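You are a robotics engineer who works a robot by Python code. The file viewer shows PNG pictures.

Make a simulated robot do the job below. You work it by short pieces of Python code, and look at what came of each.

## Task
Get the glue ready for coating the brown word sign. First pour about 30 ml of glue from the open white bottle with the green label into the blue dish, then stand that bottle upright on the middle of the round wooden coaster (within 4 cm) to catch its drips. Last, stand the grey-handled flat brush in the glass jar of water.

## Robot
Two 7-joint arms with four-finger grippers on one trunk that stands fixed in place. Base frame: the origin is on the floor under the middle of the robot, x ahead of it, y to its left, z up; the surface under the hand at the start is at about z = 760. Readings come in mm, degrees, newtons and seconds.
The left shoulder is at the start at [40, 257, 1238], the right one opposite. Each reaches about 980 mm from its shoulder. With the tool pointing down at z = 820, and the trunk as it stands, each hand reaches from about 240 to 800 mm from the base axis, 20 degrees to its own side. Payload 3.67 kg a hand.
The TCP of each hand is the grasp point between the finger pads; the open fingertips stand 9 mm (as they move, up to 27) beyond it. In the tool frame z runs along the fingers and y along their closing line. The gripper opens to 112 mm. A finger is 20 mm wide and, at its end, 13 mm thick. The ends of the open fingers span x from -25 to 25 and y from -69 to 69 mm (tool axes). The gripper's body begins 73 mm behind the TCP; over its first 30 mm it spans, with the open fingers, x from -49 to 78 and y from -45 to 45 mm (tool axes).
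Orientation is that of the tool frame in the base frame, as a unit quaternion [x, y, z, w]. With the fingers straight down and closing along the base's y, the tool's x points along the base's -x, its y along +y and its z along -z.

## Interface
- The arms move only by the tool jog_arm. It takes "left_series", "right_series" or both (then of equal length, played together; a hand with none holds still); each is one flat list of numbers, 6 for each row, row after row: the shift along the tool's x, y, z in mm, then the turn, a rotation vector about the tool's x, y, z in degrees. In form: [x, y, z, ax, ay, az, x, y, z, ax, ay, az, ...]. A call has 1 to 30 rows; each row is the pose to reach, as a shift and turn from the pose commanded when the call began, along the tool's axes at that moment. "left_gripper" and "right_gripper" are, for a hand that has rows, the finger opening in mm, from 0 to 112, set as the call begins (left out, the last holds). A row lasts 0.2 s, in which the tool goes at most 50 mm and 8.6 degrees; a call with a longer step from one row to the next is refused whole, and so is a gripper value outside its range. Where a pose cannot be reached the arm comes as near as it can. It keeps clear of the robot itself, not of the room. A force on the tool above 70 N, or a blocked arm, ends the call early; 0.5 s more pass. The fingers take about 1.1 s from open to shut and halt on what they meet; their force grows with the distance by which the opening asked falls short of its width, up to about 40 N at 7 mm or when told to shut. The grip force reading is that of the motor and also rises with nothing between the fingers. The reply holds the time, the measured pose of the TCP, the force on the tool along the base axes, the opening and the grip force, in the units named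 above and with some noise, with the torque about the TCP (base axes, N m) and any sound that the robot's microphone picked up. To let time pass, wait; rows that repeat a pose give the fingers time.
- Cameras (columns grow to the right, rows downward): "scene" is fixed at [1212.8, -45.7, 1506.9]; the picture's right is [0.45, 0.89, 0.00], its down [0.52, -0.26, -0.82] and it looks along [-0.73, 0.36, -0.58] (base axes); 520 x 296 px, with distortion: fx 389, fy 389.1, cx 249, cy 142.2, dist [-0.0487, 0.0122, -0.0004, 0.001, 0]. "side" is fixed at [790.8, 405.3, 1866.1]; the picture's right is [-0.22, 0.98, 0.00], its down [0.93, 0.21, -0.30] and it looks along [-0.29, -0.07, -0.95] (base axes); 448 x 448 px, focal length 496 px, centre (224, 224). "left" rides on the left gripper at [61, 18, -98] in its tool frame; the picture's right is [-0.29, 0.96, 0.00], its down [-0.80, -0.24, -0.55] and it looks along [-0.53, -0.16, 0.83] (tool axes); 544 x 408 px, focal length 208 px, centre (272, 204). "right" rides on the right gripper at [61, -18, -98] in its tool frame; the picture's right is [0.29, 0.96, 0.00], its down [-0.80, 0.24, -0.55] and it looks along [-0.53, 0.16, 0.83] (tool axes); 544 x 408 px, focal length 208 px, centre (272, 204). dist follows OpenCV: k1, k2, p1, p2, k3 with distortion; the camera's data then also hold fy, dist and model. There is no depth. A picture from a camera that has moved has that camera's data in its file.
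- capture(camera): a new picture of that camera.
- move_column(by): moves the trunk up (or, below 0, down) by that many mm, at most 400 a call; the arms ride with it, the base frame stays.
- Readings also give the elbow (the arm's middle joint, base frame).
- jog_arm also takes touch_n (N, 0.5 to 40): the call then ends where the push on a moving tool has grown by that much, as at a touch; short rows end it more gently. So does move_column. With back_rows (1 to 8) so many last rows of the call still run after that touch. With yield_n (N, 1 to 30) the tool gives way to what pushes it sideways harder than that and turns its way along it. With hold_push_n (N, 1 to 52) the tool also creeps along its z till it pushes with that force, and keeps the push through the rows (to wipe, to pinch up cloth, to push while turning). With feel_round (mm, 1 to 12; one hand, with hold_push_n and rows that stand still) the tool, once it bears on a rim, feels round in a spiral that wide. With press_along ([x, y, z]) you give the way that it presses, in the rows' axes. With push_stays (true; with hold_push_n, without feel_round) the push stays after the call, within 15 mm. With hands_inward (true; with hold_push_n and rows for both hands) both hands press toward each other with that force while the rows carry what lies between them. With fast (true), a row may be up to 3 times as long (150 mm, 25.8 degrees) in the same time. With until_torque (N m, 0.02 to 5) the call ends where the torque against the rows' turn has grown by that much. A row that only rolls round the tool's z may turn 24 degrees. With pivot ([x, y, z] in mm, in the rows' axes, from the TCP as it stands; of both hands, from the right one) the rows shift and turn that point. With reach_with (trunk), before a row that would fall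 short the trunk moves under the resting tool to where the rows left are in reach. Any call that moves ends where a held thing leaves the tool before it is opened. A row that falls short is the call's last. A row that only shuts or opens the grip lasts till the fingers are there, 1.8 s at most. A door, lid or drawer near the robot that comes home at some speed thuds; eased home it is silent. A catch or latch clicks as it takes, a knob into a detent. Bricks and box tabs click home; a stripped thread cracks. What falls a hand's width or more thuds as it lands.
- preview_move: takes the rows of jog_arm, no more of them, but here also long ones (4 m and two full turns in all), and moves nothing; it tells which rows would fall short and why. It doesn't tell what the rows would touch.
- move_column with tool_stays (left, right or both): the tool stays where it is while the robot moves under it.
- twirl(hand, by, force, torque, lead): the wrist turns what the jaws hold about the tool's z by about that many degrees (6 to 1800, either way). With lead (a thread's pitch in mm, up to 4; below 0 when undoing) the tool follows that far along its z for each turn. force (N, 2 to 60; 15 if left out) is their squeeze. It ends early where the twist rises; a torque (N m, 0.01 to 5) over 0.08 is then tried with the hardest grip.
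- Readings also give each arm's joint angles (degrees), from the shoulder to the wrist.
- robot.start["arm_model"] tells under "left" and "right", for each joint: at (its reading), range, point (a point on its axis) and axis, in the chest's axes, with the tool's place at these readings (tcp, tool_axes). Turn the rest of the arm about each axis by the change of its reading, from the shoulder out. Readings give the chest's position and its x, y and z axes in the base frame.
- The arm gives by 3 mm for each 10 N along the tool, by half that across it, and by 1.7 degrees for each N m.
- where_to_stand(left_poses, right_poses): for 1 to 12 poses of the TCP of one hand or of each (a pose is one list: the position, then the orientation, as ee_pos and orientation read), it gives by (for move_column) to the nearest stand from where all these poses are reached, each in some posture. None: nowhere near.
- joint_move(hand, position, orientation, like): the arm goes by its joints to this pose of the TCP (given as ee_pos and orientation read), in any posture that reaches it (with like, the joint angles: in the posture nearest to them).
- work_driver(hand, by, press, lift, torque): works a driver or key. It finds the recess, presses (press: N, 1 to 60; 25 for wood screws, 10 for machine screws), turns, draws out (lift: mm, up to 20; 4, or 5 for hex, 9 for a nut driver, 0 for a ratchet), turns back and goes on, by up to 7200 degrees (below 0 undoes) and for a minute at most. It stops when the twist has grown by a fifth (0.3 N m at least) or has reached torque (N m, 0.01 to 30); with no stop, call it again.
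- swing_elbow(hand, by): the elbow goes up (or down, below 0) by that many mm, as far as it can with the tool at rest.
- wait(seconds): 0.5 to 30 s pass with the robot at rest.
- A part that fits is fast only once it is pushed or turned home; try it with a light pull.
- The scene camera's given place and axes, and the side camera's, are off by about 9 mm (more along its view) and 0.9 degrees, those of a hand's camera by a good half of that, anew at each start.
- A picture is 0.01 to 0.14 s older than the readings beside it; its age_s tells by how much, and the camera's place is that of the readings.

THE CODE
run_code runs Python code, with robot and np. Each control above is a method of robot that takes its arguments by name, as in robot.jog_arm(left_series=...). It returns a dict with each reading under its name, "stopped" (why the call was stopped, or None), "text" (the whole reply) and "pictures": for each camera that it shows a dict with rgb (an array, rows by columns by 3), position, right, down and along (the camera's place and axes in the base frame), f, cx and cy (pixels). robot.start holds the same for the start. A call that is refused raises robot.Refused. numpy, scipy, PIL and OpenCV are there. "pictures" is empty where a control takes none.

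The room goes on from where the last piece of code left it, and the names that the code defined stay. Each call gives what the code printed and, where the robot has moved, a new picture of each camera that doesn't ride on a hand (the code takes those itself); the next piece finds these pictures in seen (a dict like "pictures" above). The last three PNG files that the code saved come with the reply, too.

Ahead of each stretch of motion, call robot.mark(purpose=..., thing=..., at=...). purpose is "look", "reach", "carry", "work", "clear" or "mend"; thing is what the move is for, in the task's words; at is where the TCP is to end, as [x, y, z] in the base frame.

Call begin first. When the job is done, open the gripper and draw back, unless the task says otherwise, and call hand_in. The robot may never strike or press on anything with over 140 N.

Request:
begin()

```text
The code runs in /workdir/runs/start0.
t: 0.0
left_ee_pos: [445.3, 505.5, 1173.5]
left_orientation: [0.001, 1.0, 0.0, -0.001]
left_force: [0.2, -0.1, -0.3]
left_ft_torque: [-0.01, 0.0, 0.01]
left_gripper_width: 111.9
left_grip_force: 0.1
left_joint angles: [44.7, 84.7, -20.0, 107.7, 94.0, -114.7, 21.4]
left_elbow: [90.4, 609.6, 1230.7]
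right_ee_pos: [505.5, 50.6, 1170.2]
right_orientation: [0.0, 1.0, -0.001, 0.0]
right_force: [-0.2, 0.2, -1.0]
right_ft_torque: [-0.02, -0.01, 0.03]
right_gripper_width: 112.3
right_grip_force: 0.2
right_joint angles: [94.9, 15.0, -74.5, 91.1, -84.9, 106.5, -102.6]
right_elbow: [388.7, -314.6, 1277.1]
trunk travel left (down, up): [-360.0, 154.0]
chest position: [5.0, 2.6, 1237.9]
chest axes: [[1.0, 0.0004, -0.0042], [-0.0004, 1.0, -0.0022], [0.0042, 0.0022, 1.0]]
at 0 s; pictures: scene, side
```

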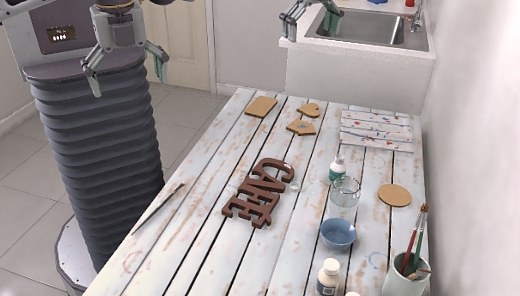

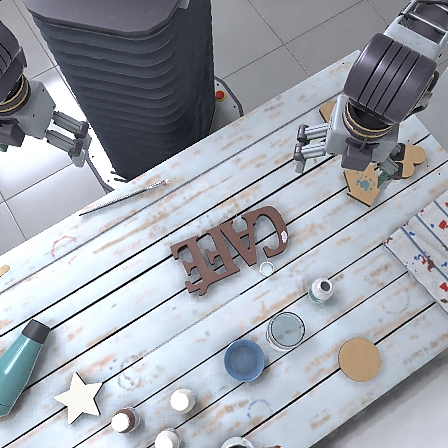

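```python
from PIL import Image
import cv2
print(robot.start.keys())
P=robot.start['pictures']
for k,v in P.items():
    print(k,{a:b for a,b in v.items() if a!='rgb'})
def save(p,name,s=3,box=None):
    im=Image.fromarray(np.array(p['rgb']).astype(np.uint8))
    if box: im=im.crop(box)
    im.resize((int(im.width*s),int(im.height*s)),Image.BICUBIC).save(name)
save(P['scene'],'scene.png',3);save(P['side'],'side.png',3)
L0=robot.capture(camera='left');R0=robot.capture(camera='right')
print(L0['text']);print(R0['text'])
print(robot.start['arm_model'])
Image.fromarray(np.vstack([L0['pictures']['left']['rgb'],R0['pictures']['right']['rgb']])).resize((1088,1632),Image.BICUBIC).save('h.png')
```

```text
dict_keys(['stopped', 'text', 't', 'left_ee_pos', 'left_orientation', 'left_force', 'left_ft_torque', 'left_gripper_width', 'left_grip_force', 'left_joint angles', 'left_elbow', 'right_ee_pos', 'right_orientation', 'right_force', 'right_ft_torque', 'right_gripper_width', 'right_grip_force', 'right_joint angles', 'right_elbow', 'trunk travel left (down, up)', 'chest position', 'chest axes', 'pictures', 'arm_model'])
scene {'position': array([1212.8,  -45.7, 1506.9]), 'right': array([0.4468, 0.8946, 0.    ]), 'down': array([ 0.5168, -0.2581, -0.8162]), 'along': array([-0.7302,  0.3647, -0.5777]), 'f': 389.0, 'cx': 249.0, 'cy': 142.2, 'fy': 389.1, 'dist': array([-0.0487,  0.0122, -0.0004,  0.001 ,  0.    ]), 'model': 'radial', 'age_s': 0.069}
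right {'position': array([ 445.1,   34.1, 1265.8]), 'right': array([-0.2896,  0.9572, -0.0013]), 'down': array([0.7969, 0.2419, 0.5536]), 'along': array([ 0.5302,  0.1593, -0.8328]), 'f': 208.4, 'cx': 272.0, 'cy': 204.0, 'age_s': 0.078}
left {'position': array([ 384.8,  525. , 1271.8]), 'right': array([ 2.861e-01,  9.582e-01, -9.000e-04]), 'down': array([ 0.798 , -0.2377,  0.5539]), 'along': array([ 0.5304, -0.1592, -0.8326]), 'f': 208.4, 'cx': 272.0, 'cy': 204.0, 'age_s': 0.087}
side {'position': array([ 790.8,  405.3, 1866.1]), 'right': array([-0.2169,  0.9762,  0.    ]), 'down': array([ 0.9308,  0.2068, -0.3014]), 'along': array([-0.2943, -0.0654, -0.9535]), 'f': 496.1, 'cx': 224.0, 'cy': 224.0, 'age_s': 0.098}
taken
taken
{'left': {'at': [44.72, 84.7, -19.96, 107.66, 93.95, -114.71, 21.42], 'range': [[-66.0, 170.0], [-23.0, 147.0], [-147.0, 147.0], [2.0, 144.0], [-164.0, 164.0], [-115.0, 115.0], [-172.0, 172.0]], 'point': [[34.8, 178.3, 1.5], [34.8, 253.8, 1.6], [41.7, 358.8, -5.0], [87.0, 602.8, -6.9], [205.7, 590.6, 49.4], [434.7, 500.1, 164.2], [435.0, 500.3, 109.2]], 'axis': [[0.0, -1.0, -0.0022], [0.7077, -0.0016, 0.7065], [-0.0652, -0.9959, 0.0631], [0.4197, -0.0848, -0.9037], [-0.8428, 0.3331, -0.4227], [-0.3649, -0.931, -0.0059], [-0.0069, -0.0036, 1.0]], 'slides': [False, False, False, False, False, False, False], 'tcp': [436.2, 500.9, -57.3], 'tool_axes': [[-1.0, -0.0003, -0.0069], [-0.0003, 1.0, 0.0036], [0.0069, 0.0036, -1.0]]}, 'right': {'at': [94.93, 15.01, -74.54, 91.09, -84.88, 106.48, -102.57], 'range': [[-66.0, 170.0], [-23.0, 147.0], [-147.0, 147.0], [2.0, 144.0], [-164.0, 164.0], [-115.0, 115.0], [-172.0, 172.0]], 'point': [[34.8, -183.8, 0.7], [34.8, -259.3, 0.5], [136.3, -286.6, 9.6], [380.2, -320.3, 40.2], [437.8, -208.5, 80.1], [493.8, 45.5, 158.4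], [494.2, 45.7, 103.4]], 'axis': [[0.0, -1.0, -0.0022], [0.0901, 0.0022, -0.9959], [0.962, -0.2591, 0.0864], [-0.1555, -0.2595, 0.9531], [0.2063, 0.9351, 0.2883], [-0.9761, 0.2173, -0.0065], [0.0074, 0.0033, -1.0]], 'slides': [False, False, False, False, False, False, False], 'tcp': [495.5, 46.2, -63.1], 'tool_axes': [[-1.0, -0.0004, -0.0074], [-0.0004, 1.0, 0.0033], [0.0074, 0.0033, -1.0]]}}
at 0 s; pictures: scene.png, side.png, h.png
```

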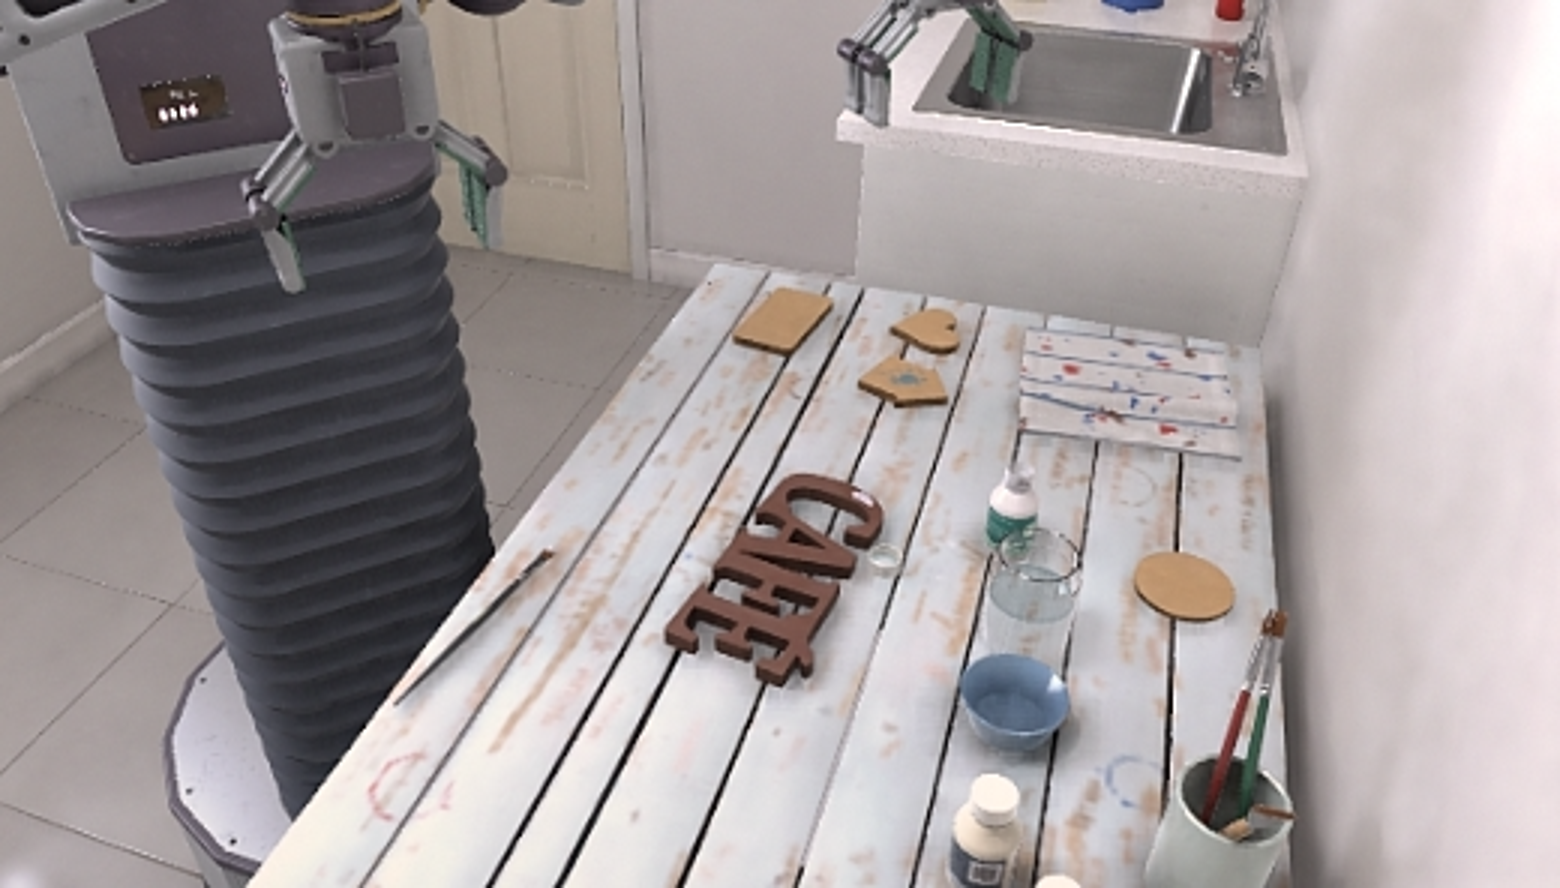

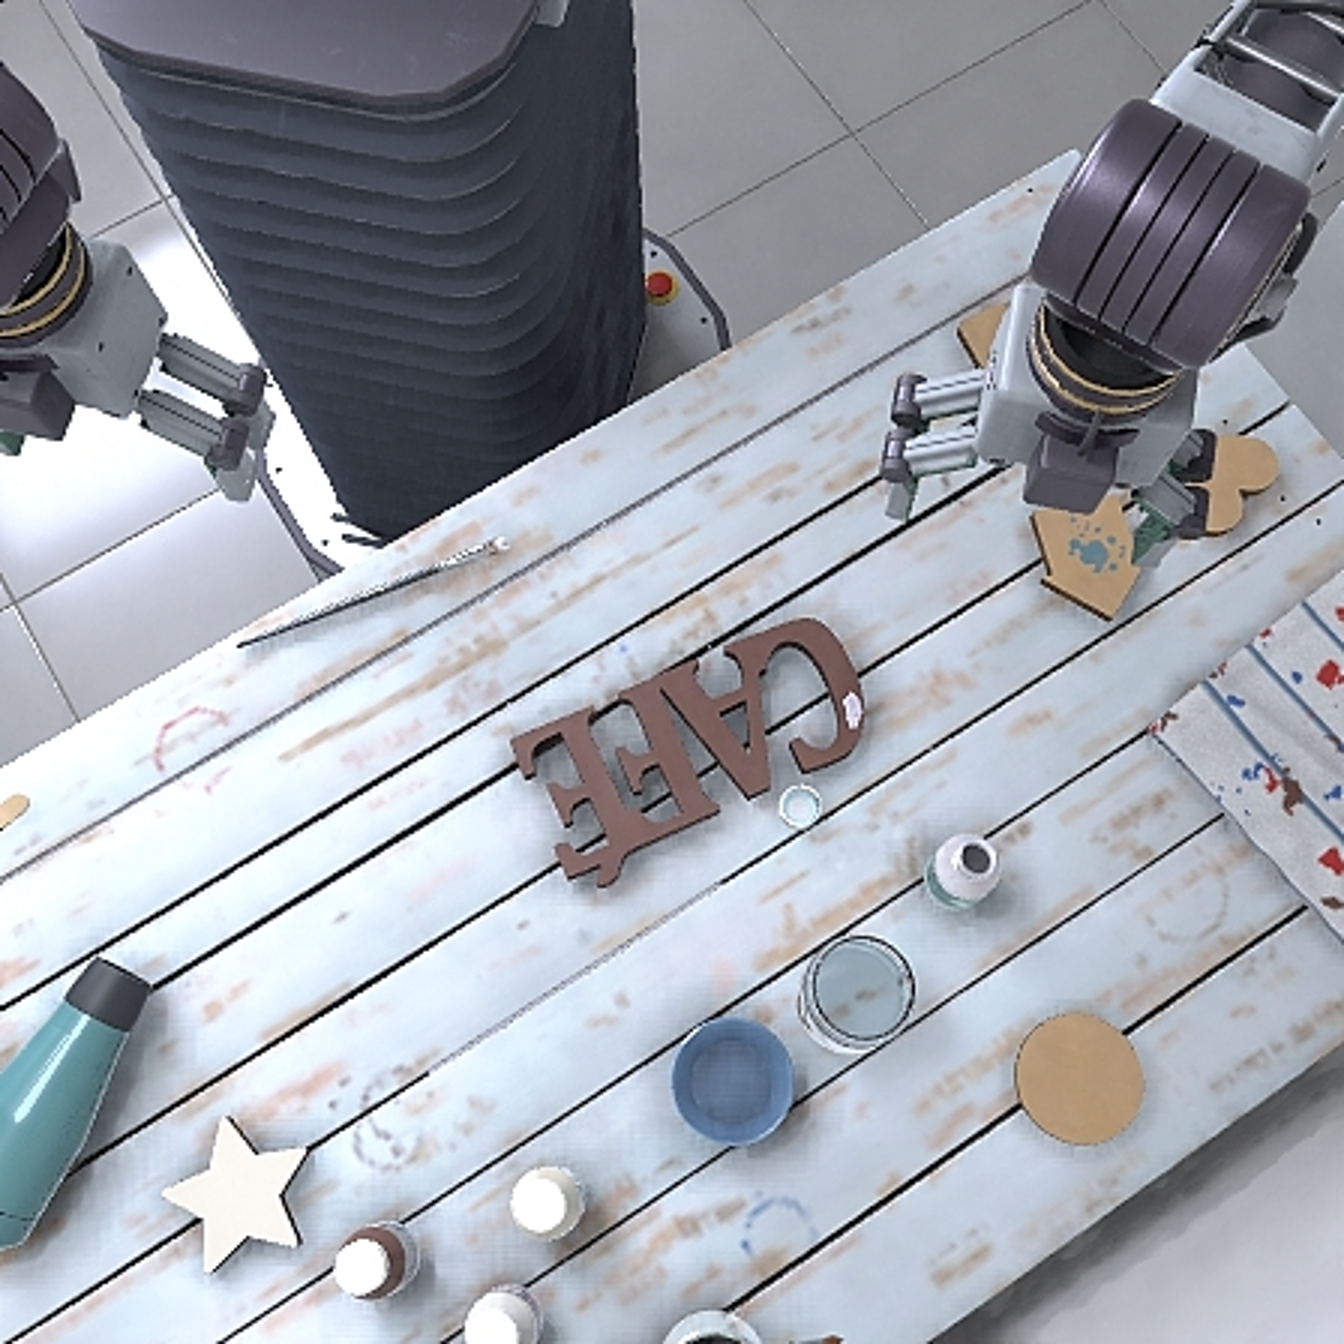

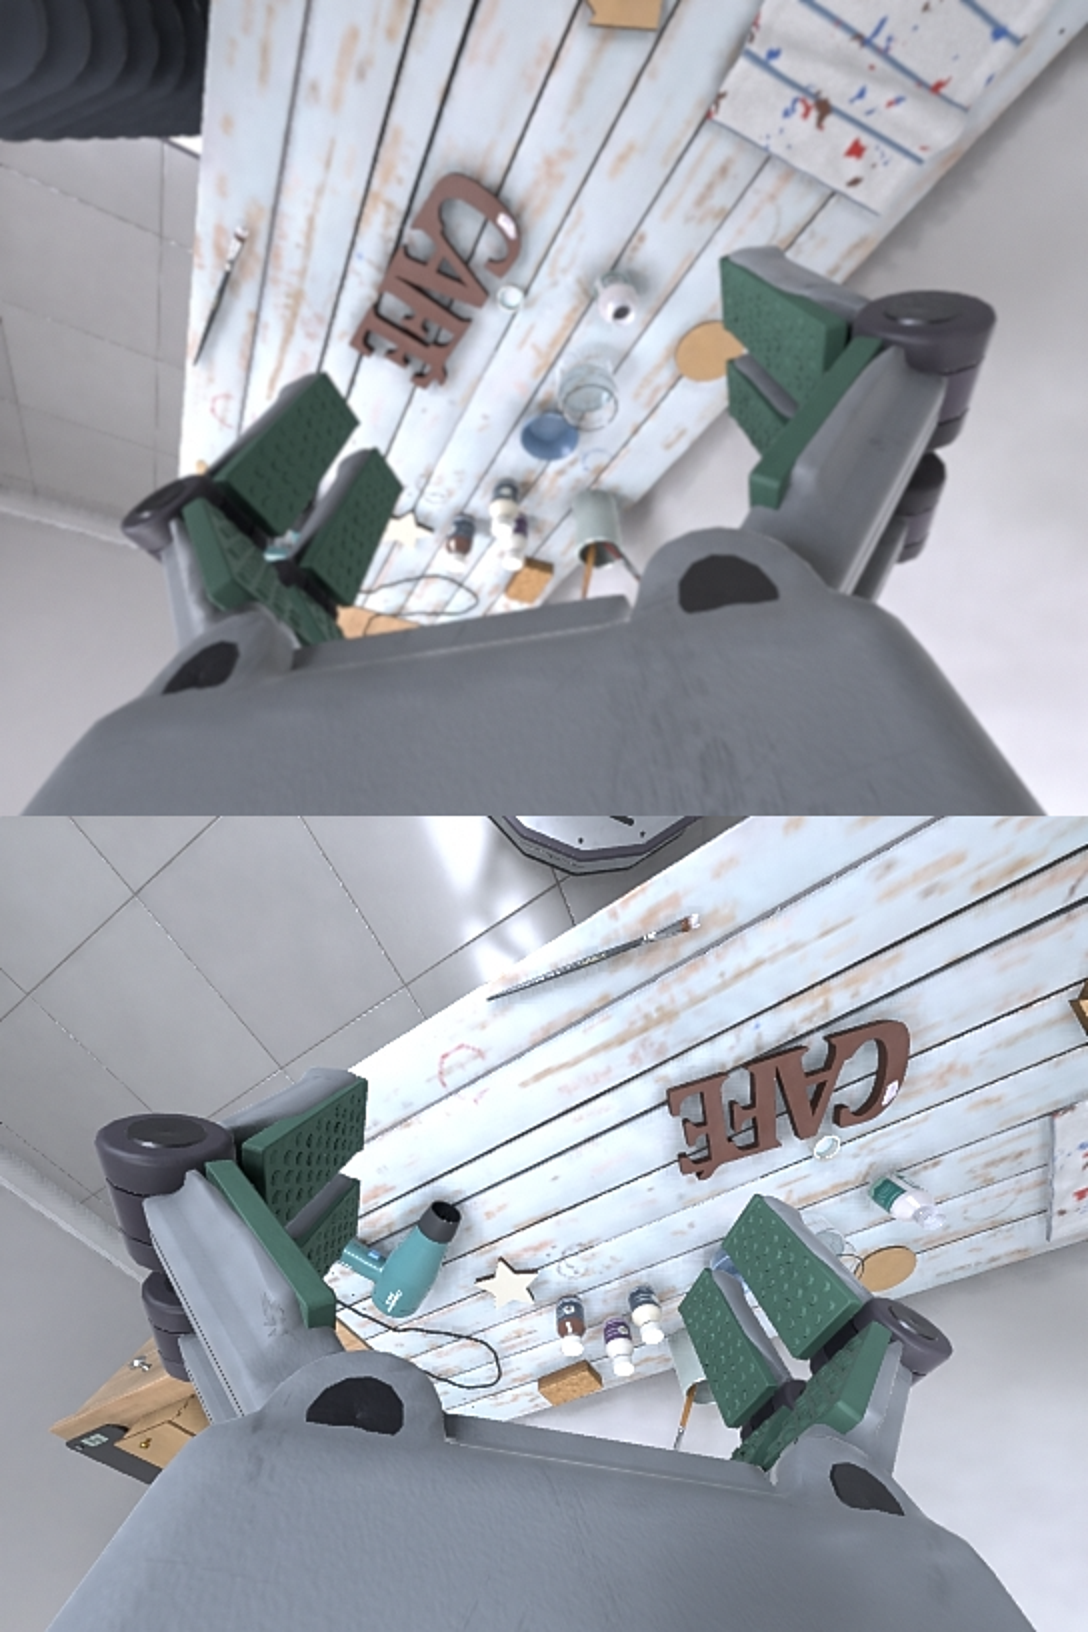

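```python
from scipy.spatial.transform import Rotation as Rot
from PIL import ImageDraw
def cap(cam,n=6):
    ps=[robot.capture(camera=cam)['pictures'][cam] for i in range(n)]
    p=dict(ps[-1]); p['rgb']=np.mean([np.array(q['rgb'],float) for q in ps],0)
    for k in ['position','right','down','along']: p[k]=np.mean([q[k] for q in ps],0)
    return p
C0={k:cap(k) for k in ['scene','side','left','right']}
def Kd(p):
    return np.array([[p['f'],0,p['cx']],[0,p.get('fy',p['f']),p['cy']],[0,0,1.]]),np.array(p.get('dist',np.zeros(5)),float)
def ray(p,uv):
    K,d=Kd(p)
    x=cv2.undistortPoints(np.array([[uv]],float),K,d)[0,0]
    v=x[0]*np.array(p['right'])+x[1]*np.array(p['down'])+np.array(p['along'])
    return np.array(p['position'],float),v/np.linalg.norm(v)
def onz(p,uv,z):
    o,v=ray(p,uv); return o+v*(z-o[2])/v[2]
def proj(p,X):
    K,d=Kd(p);X=np.atleast_2d(np.array(X,float))
    M=np.array([p['right'],p['down'],p['along']])
    Y=(X-p['position'])@M.T
    return cv2.projectPoints(Y,np.zeros(3),np.zeros(3),K,d)[0][:,0]
def tri(obs):
    A=np.zeros((3,3));b=np.zeros(3)
    for p,uv in obs:
        o,v=ray(p,uv);M=np.eye(3)-np.outer(v,v);A+=M;b+=M@o
    X=np.linalg.solve(A,b)
    return X,[np.round(proj(p,X)[0]-uv,1) for p,uv in obs]
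def crop(p,box,s,curves=None,grid=10):
    im=Image.fromarray(np.clip(p['rgb'],0,255).astype(np.uint8)).crop(box)
    im=im.resize((int(im.width*s),int(im.height*s)),Image.BICUBIC)
    d=ImageDraw.Draw(im)
    if grid:
        for u in range((box[0]//grid+1)*grid,box[2],grid):
            x=(u-box[0]+.5)*s; d.line([(x,0),(x,8)],fill='red'); d.text((x+2,8),str(u),fill='red')
        for v in range((box[1]//grid+1)*grid,box[3],grid):
            y=(v-box[1]+.5)*s; d.line([(0,y),(8,y)],fill='red'); d.text((10,y-5),str(v),fill='red')
    for c in curves or []:
        uv=(proj(p,c)-np.array(box[:2])+.5)*s
        if len(uv)==1: d.ellipse([uv[0,0]-2,uv[0,1]-2,uv[0,0]+2,uv[0,1]+2],fill='red')
        else: d.line([tuple(a) for a in uv],fill='red')
    return im
def hcat(ims):
    W=sum(i.width for i in ims);H=max(i.height for i in ims)
    o=Image.new('RGB',(W,H));x=0
    for i in ims:o.paste(i,(x,0));x+=i.width
    return o
crop(C0['scene'],(280,140,420,260),10).save('a.png')
crop(C0['side'],(215,255,395,395),8).save('b.png')
hcat([crop(C0['left'],(240,120,340,240),8),crop(C0['right'],(395,150,485,250),9)]).save('c.png')
```

```text
at 0 s; pictures: a.png, b.png, c.png
```

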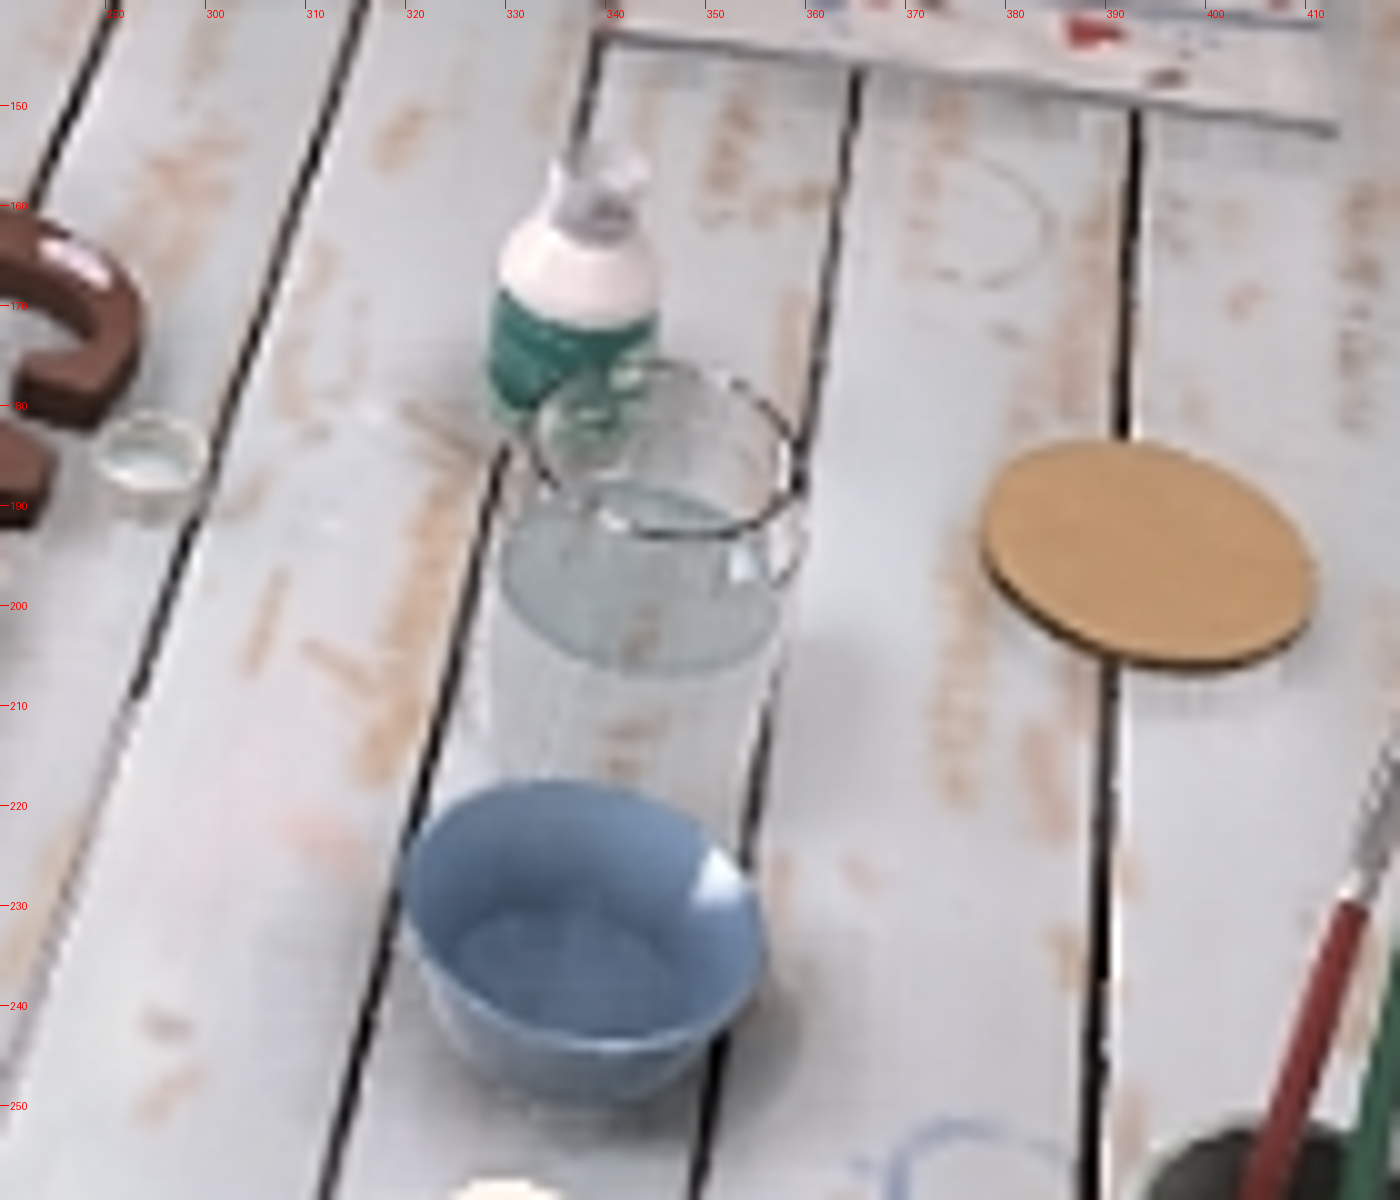

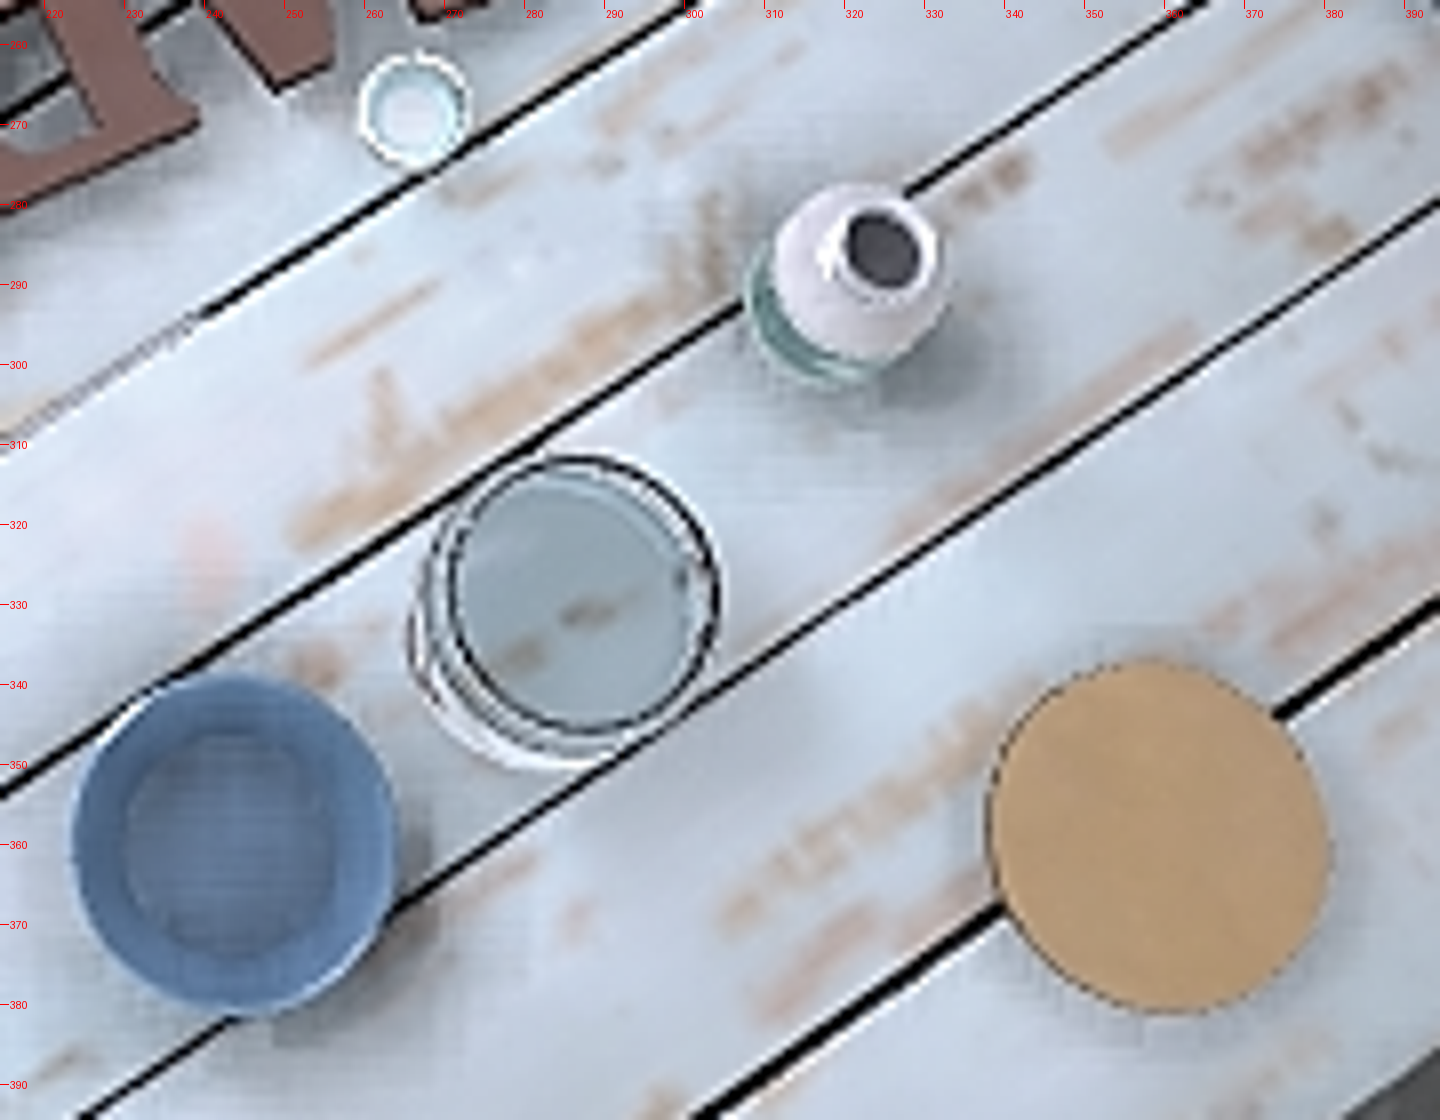

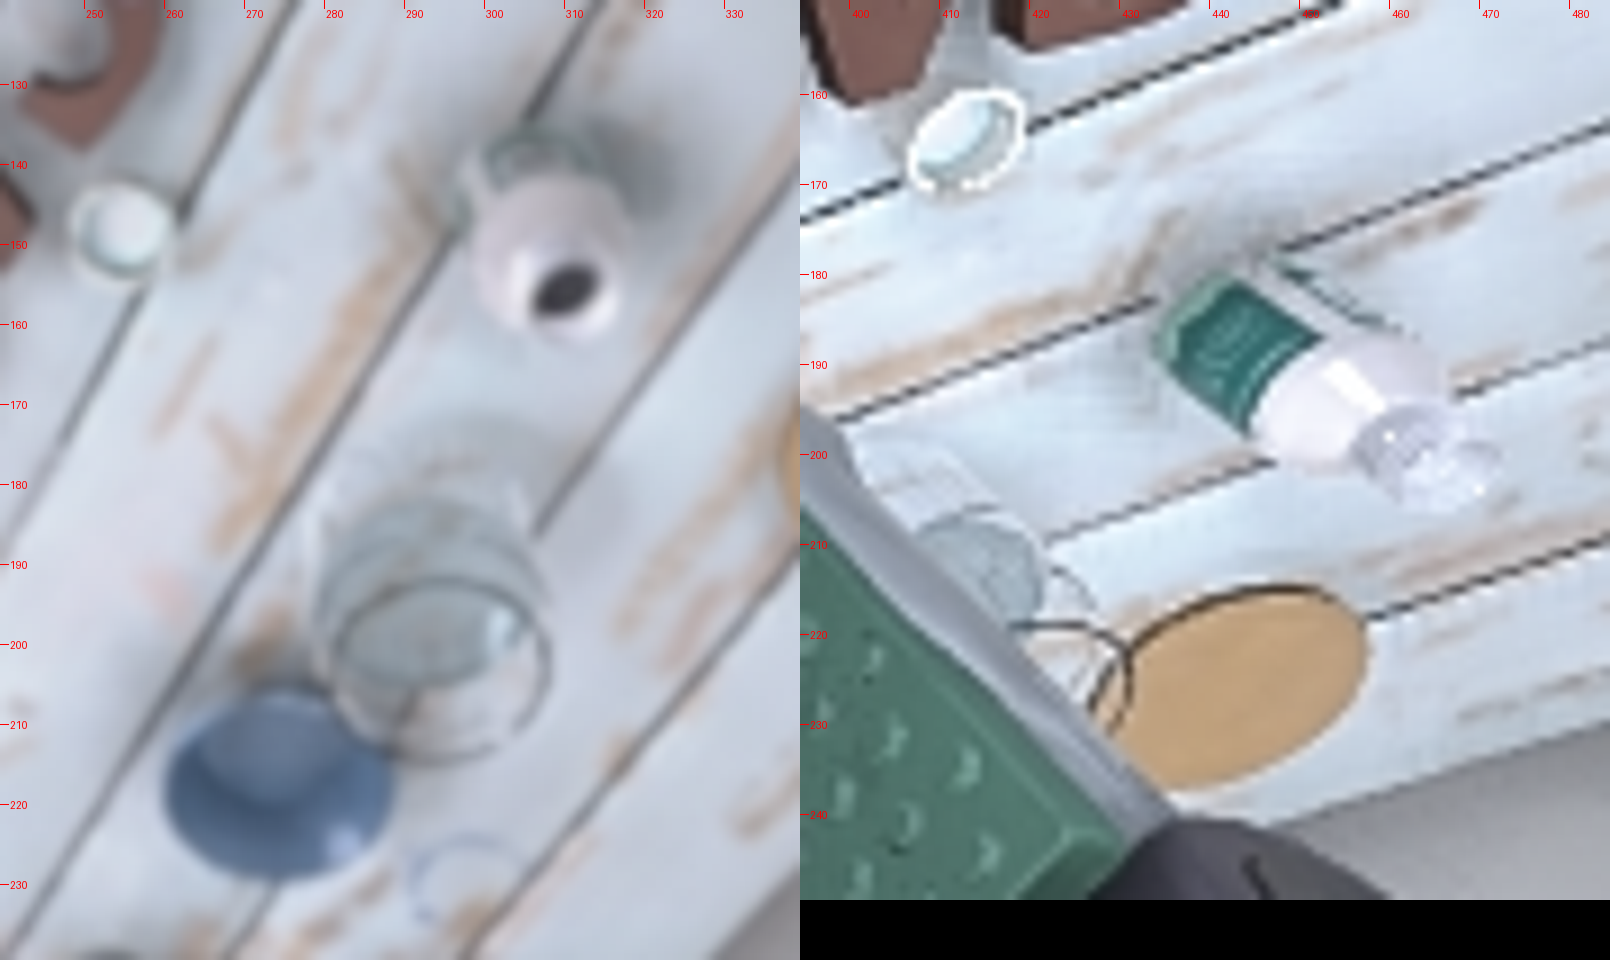

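```python
sc,sd,lf,rt=[C0[k] for k in ['scene','side','left','right']]
pts={'mouth':{'scene':(339.3,156.8),'side':(324.8,285.6),'left':(310.1,155.8),'right':(466,202.3)},
'cap':{'scene':(294.3,184.8),'side':(266.3,268.2),'left':(254.7,149.6),'right':(413,165.1)},
'jar':{'scene':(346.2,184.4),'side':(287.4,328.8),'left':(294.5,203.2)},
'dish':{'scene':(337.8,230.8),'side':(243.8,360),'left':(274.3,217.8)},
'coaster':{'scene':(394.5,194.5),'side':(359.4,359),'right':(442.5,226.2)}}
for k,o in pts.items(): print(k,tri([(C0[c],uv) for c,uv in o.items()]))
def ortho(p,z=760,xr=(250,1000),yr=(-100,850),s=1.0):
    xs=np.arange(xr[0],xr[1],s);ys=np.arange(yr[0],yr[1],s)
    X,Y=np.meshgrid(xs,ys,indexing='ij')
    uv=proj(p,np.c_[X.ravel(),Y.ravel(),np.full(X.size,z)]).reshape(len(xs),len(ys),2).astype(np.float32)
    return cv2.remap(np.clip(p['rgb'],0,255).astype(np.uint8),uv[...,0],uv[...,1],cv2.INTER_CUBIC)
O={k:ortho(C0[k]) for k in C0}
Image.fromarray(np.vstack([np.hstack([O['scene'],O['side']]),np.hstack([O['left'],O['right']])])).save('a.png')
```

```text
mouth (array([563.81785856, 559.83247267, 850.54436721]), [array([0.7, 1.3]), array([-4. , -0.2]), array([2.1, 1.4]), array([ 4.6, -1.7])])
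cap (array([536.95646785, 437.55298348, 776.6858325 ]), [array([1.1, 0.8]), array([-3.7, -0.1]), array([0.9, 0.1]), array([ 3.3, -1.1])])
jar (array([664.50464973, 502.42660489, 855.73839418]), [array([0.3, 0.2]), array([-2.4, -1.5]), array([2.1, 0. ])])
dish (array([738.71297357, 431.11542655, 793.95859358]), [array([0.4, 0.2]), array([-2.3, -1.9]), array([1.8, 0.1])])
coaster (array([686.4215909 , 672.97636466, 762.96397807]), [array([0.9, 1.4]), array([-3.1,  0.4]), array([ 3.8, -0.2])])
at 0 s; pictures: a.png
```

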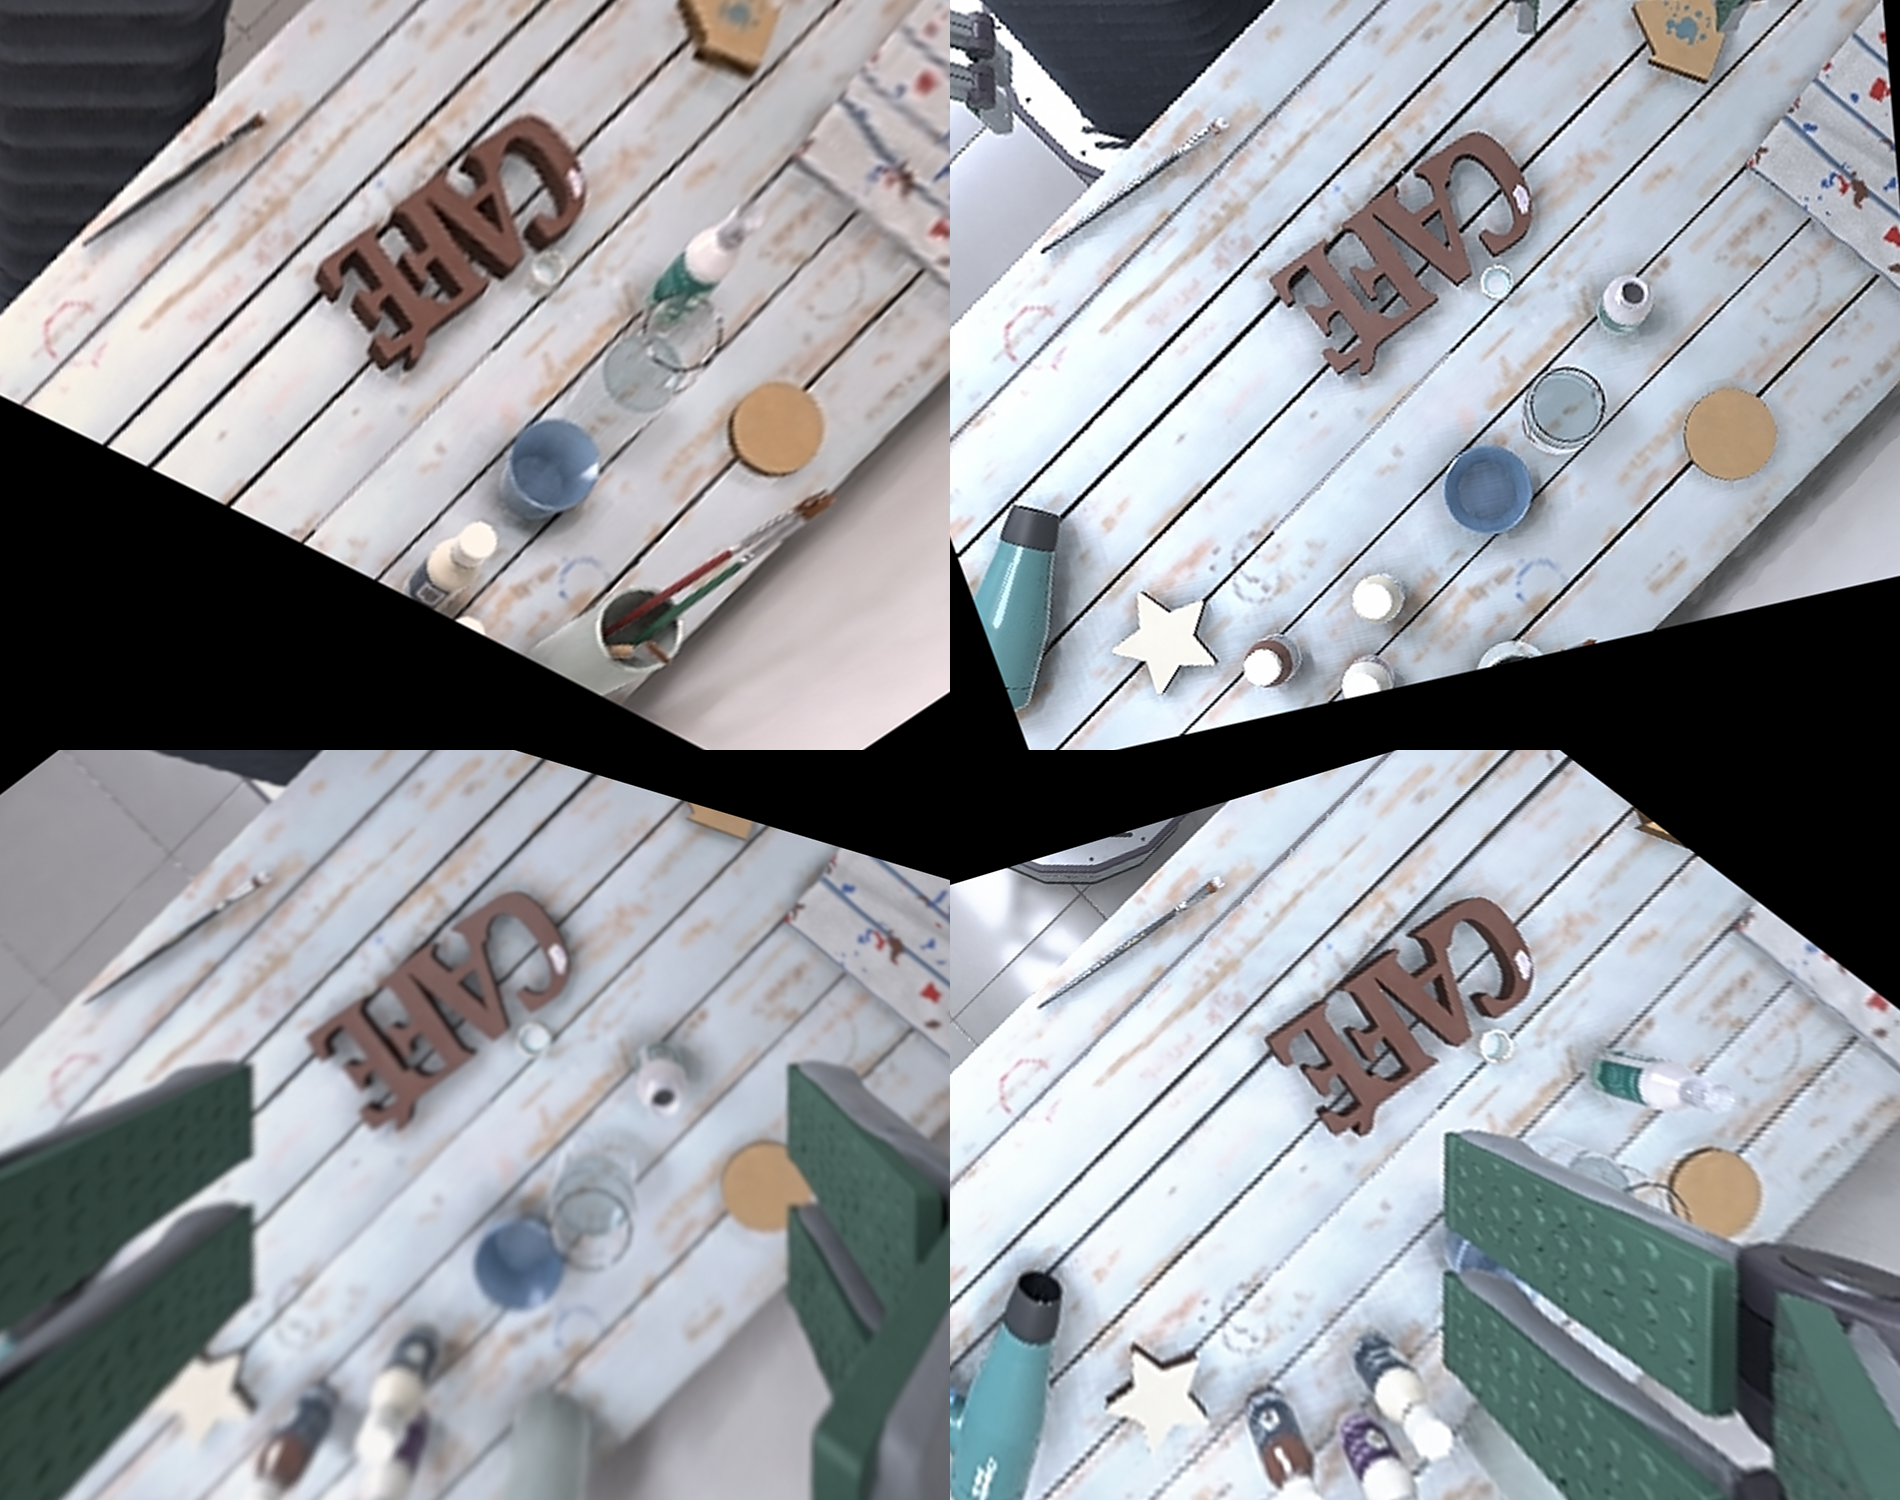

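```python
from scipy.optimize import least_squares
def feat(im):
    f=im.astype(np.float32)+5
    g=(f[...,0]-f[...,2])/(f[...,0]+f[...,2])
    return cv2.GaussianBlur(g,(0,0),2.0)-cv2.GaussianBlur(g,(0,0),10)
def tmask(im):
    g=cv2.medianBlur(im.min(2),11)
    return cv2.erode((g>135).astype(np.uint8),np.ones((9,9),np.uint8))
def match(A,B,mA,mB,h=24,sr=22,step=30,thr=0.8):
    out={}
    fa,fb=feat(A),feat(B)
    for i in range(h+sr,A.shape[0]-h-sr,step):
        for j in range(h+sr,A.shape[1]-h-sr,step):
            if mA[i-h:i+h+1,j-h:j+h+1].min()==0: continue
            T=fa[i-h:i+h+1,j-h:j+h+1]
            if T.std()<0.006: continue
            r=cv2.matchTemplate(fb[i-h-sr:i+h+sr+1,j-h-sr:j+h+sr+1],T,cv2.TM_CCOEFF_NORMED)
            a,b=np.unravel_index(r.argmax(),r.shape)
            if r[a,b]<thr or a in(0,2*sr) or b in (0,2*sr): continue
            if mB[i+a-sr-h:i+a-sr+h+1,j+b-sr-h:j+b-sr+h+1].min()==0: continue
            g=np.array([r[a+1,b]-r[a-1,b],r[a,b+1]-r[a,b-1]])/2
            hx=(r[a+1,b+1]-r[a+1,b-1]-r[a-1,b+1]+r[a-1,b-1])/4
            H=np.array([[r[a+1,b]+r[a-1,b]-2*r[a,b],hx],[hx,r[a,b+1]+r[a,b-1]-2*r[a,b]]])
            d=-np.linalg.solve(H,g)
            if abs(d).max()>1.5: continue
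            out[(i,j)]=(i+a-sr+d[0],j+b-sr+d[1])
    return out
Mk={k:tmask(O[k]) for k in O}
obs=[]
for k in ['scene','left','right']:
    m=match(O['side'],O[k],Mk['side'],Mk[k]);print(k,len(m))
    for a,b in m.items():
        obs.append((k,proj(sd,[250+a[0],-100+a[1],760])[0],proj(C0[k],[250+b[0],-100+b[1],760])[0]))
def adj(p,x):
    q=dict(p);M=np.array([p['right'],p['down'],p['along']]).T
    M2=M@Rot.from_rotvec(np.radians(x[3:6])).as_matrix()
    q['position']=np.array(p['position'])+M@x[:3];q['right'],q['down'],q['along']=M2.T
    q['cx']=p['cx']-.5;q['cy']=p['cy']-.5
    return q
def onzs(p,uv,z):
    K,d=Kd(p);x=cv2.undistortPoints(np.array(uv,float)[:,None],K,d)[:,0]
    v=x[:,:1]*p['right']+x[:,1:]*p['down']+p['along']
    return p['position']+v*((z-p['position'][2])/v[:,2:])
names=['scene','side','left','right']
sig={'scene':[5,5,8,.52,.52,.52],'side':[5,5,8,.52,.52,.52],'left':[3,3,4,.3,.3,.3],'right':[3,3,4,.3,.3,.3]}
def res(x):
    c={k:adj(C0[k],x[6*i:6*i+6]) for i,k in enumerate(names)};z=x[24];r=[]
    for k in ['scene','left','right']:
        a=np.array([o[1] for o in obs if o[0]==k]);b=np.array([o[2] for o in obs if o[0]==k])
        e=(proj(c[k],onzs(c['side'],a,z))-b).ravel()/0.4
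        r+=list(np.sign(e)*np.sqrt(2*(np.sqrt(1+e*e)-1)))
    for i,k in enumerate(names): r+=list(x[6*i:6*i+6]/sig[k])
    r.append((z-760)/5)
    return np.array(r)
s=least_squares(res,np.r_[np.zeros(24),760]);print(np.round(s.x[:24].reshape(4,6),2),s.x[24],np.std(s.fun))
CAL={k:s.x[6*i:6*i+6] for i,k in enumerate(names)}
A0={k:adj(C0[k],CAL[k]) for k in names}
for k,o in pts.items(): print(k,tri([(A0[c],uv) for c,uv in o.items()]))
hcat([crop(C0['scene'],(120,175,195,245),9),crop(C0['left'],(85,105,135,190),9)]).save('a.png')
crop(C0['side'],(70,170,180,225),12).save('b.png')
crop(C0['right'],(235,40,360,100),12).save('c.png')
```

```text
scene 48
left 79
right 97
[[-0.74  2.26  8.62 -0.12  0.23  0.07]
 [-2.7  -0.25  8.25 -0.13 -0.29  0.3 ]
 [ 4.06  0.06 -0.75 -0.18 -0.17 -0.05]
 [-2.72  0.24 -3.91  0.05  0.37 -0.21]] 760.2745342059412 0.5441838601477951
mouth (array([566.29464128, 559.76003188, 849.24437907]), [array([0., 0.]), array([ 0.2, -0.5]), array([0.4, 1.2]), array([-0.1, -0.9])])
cap (array([539.71736094, 437.6723355 , 774.97316184]), [array([ 0.2, -0. ]), array([-0.2, -0.2]), array([-0.1, -0.2]), array([-0.1,  0.2])])
jar (array([669.43566234, 500.31212785, 853.65653372]), [array([-0.3,  0.2]), array([ 0.4, -0.1]), array([-0. ,  0.2])])
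dish (array([743.3696281 , 428.73293805, 793.67068011]), [array([-0.1,  0.3]), array([ 0.2, -0.5]), array([0.1, 0.3])])
coaster (array([688.26355938, 669.74784897, 763.71882454]), [array([-0.2, -0. ]), array([ 0.4, -0.1]), array([-0.3,  0.1])])
at 0 s; pictures: a.png, b.png, c.png
```

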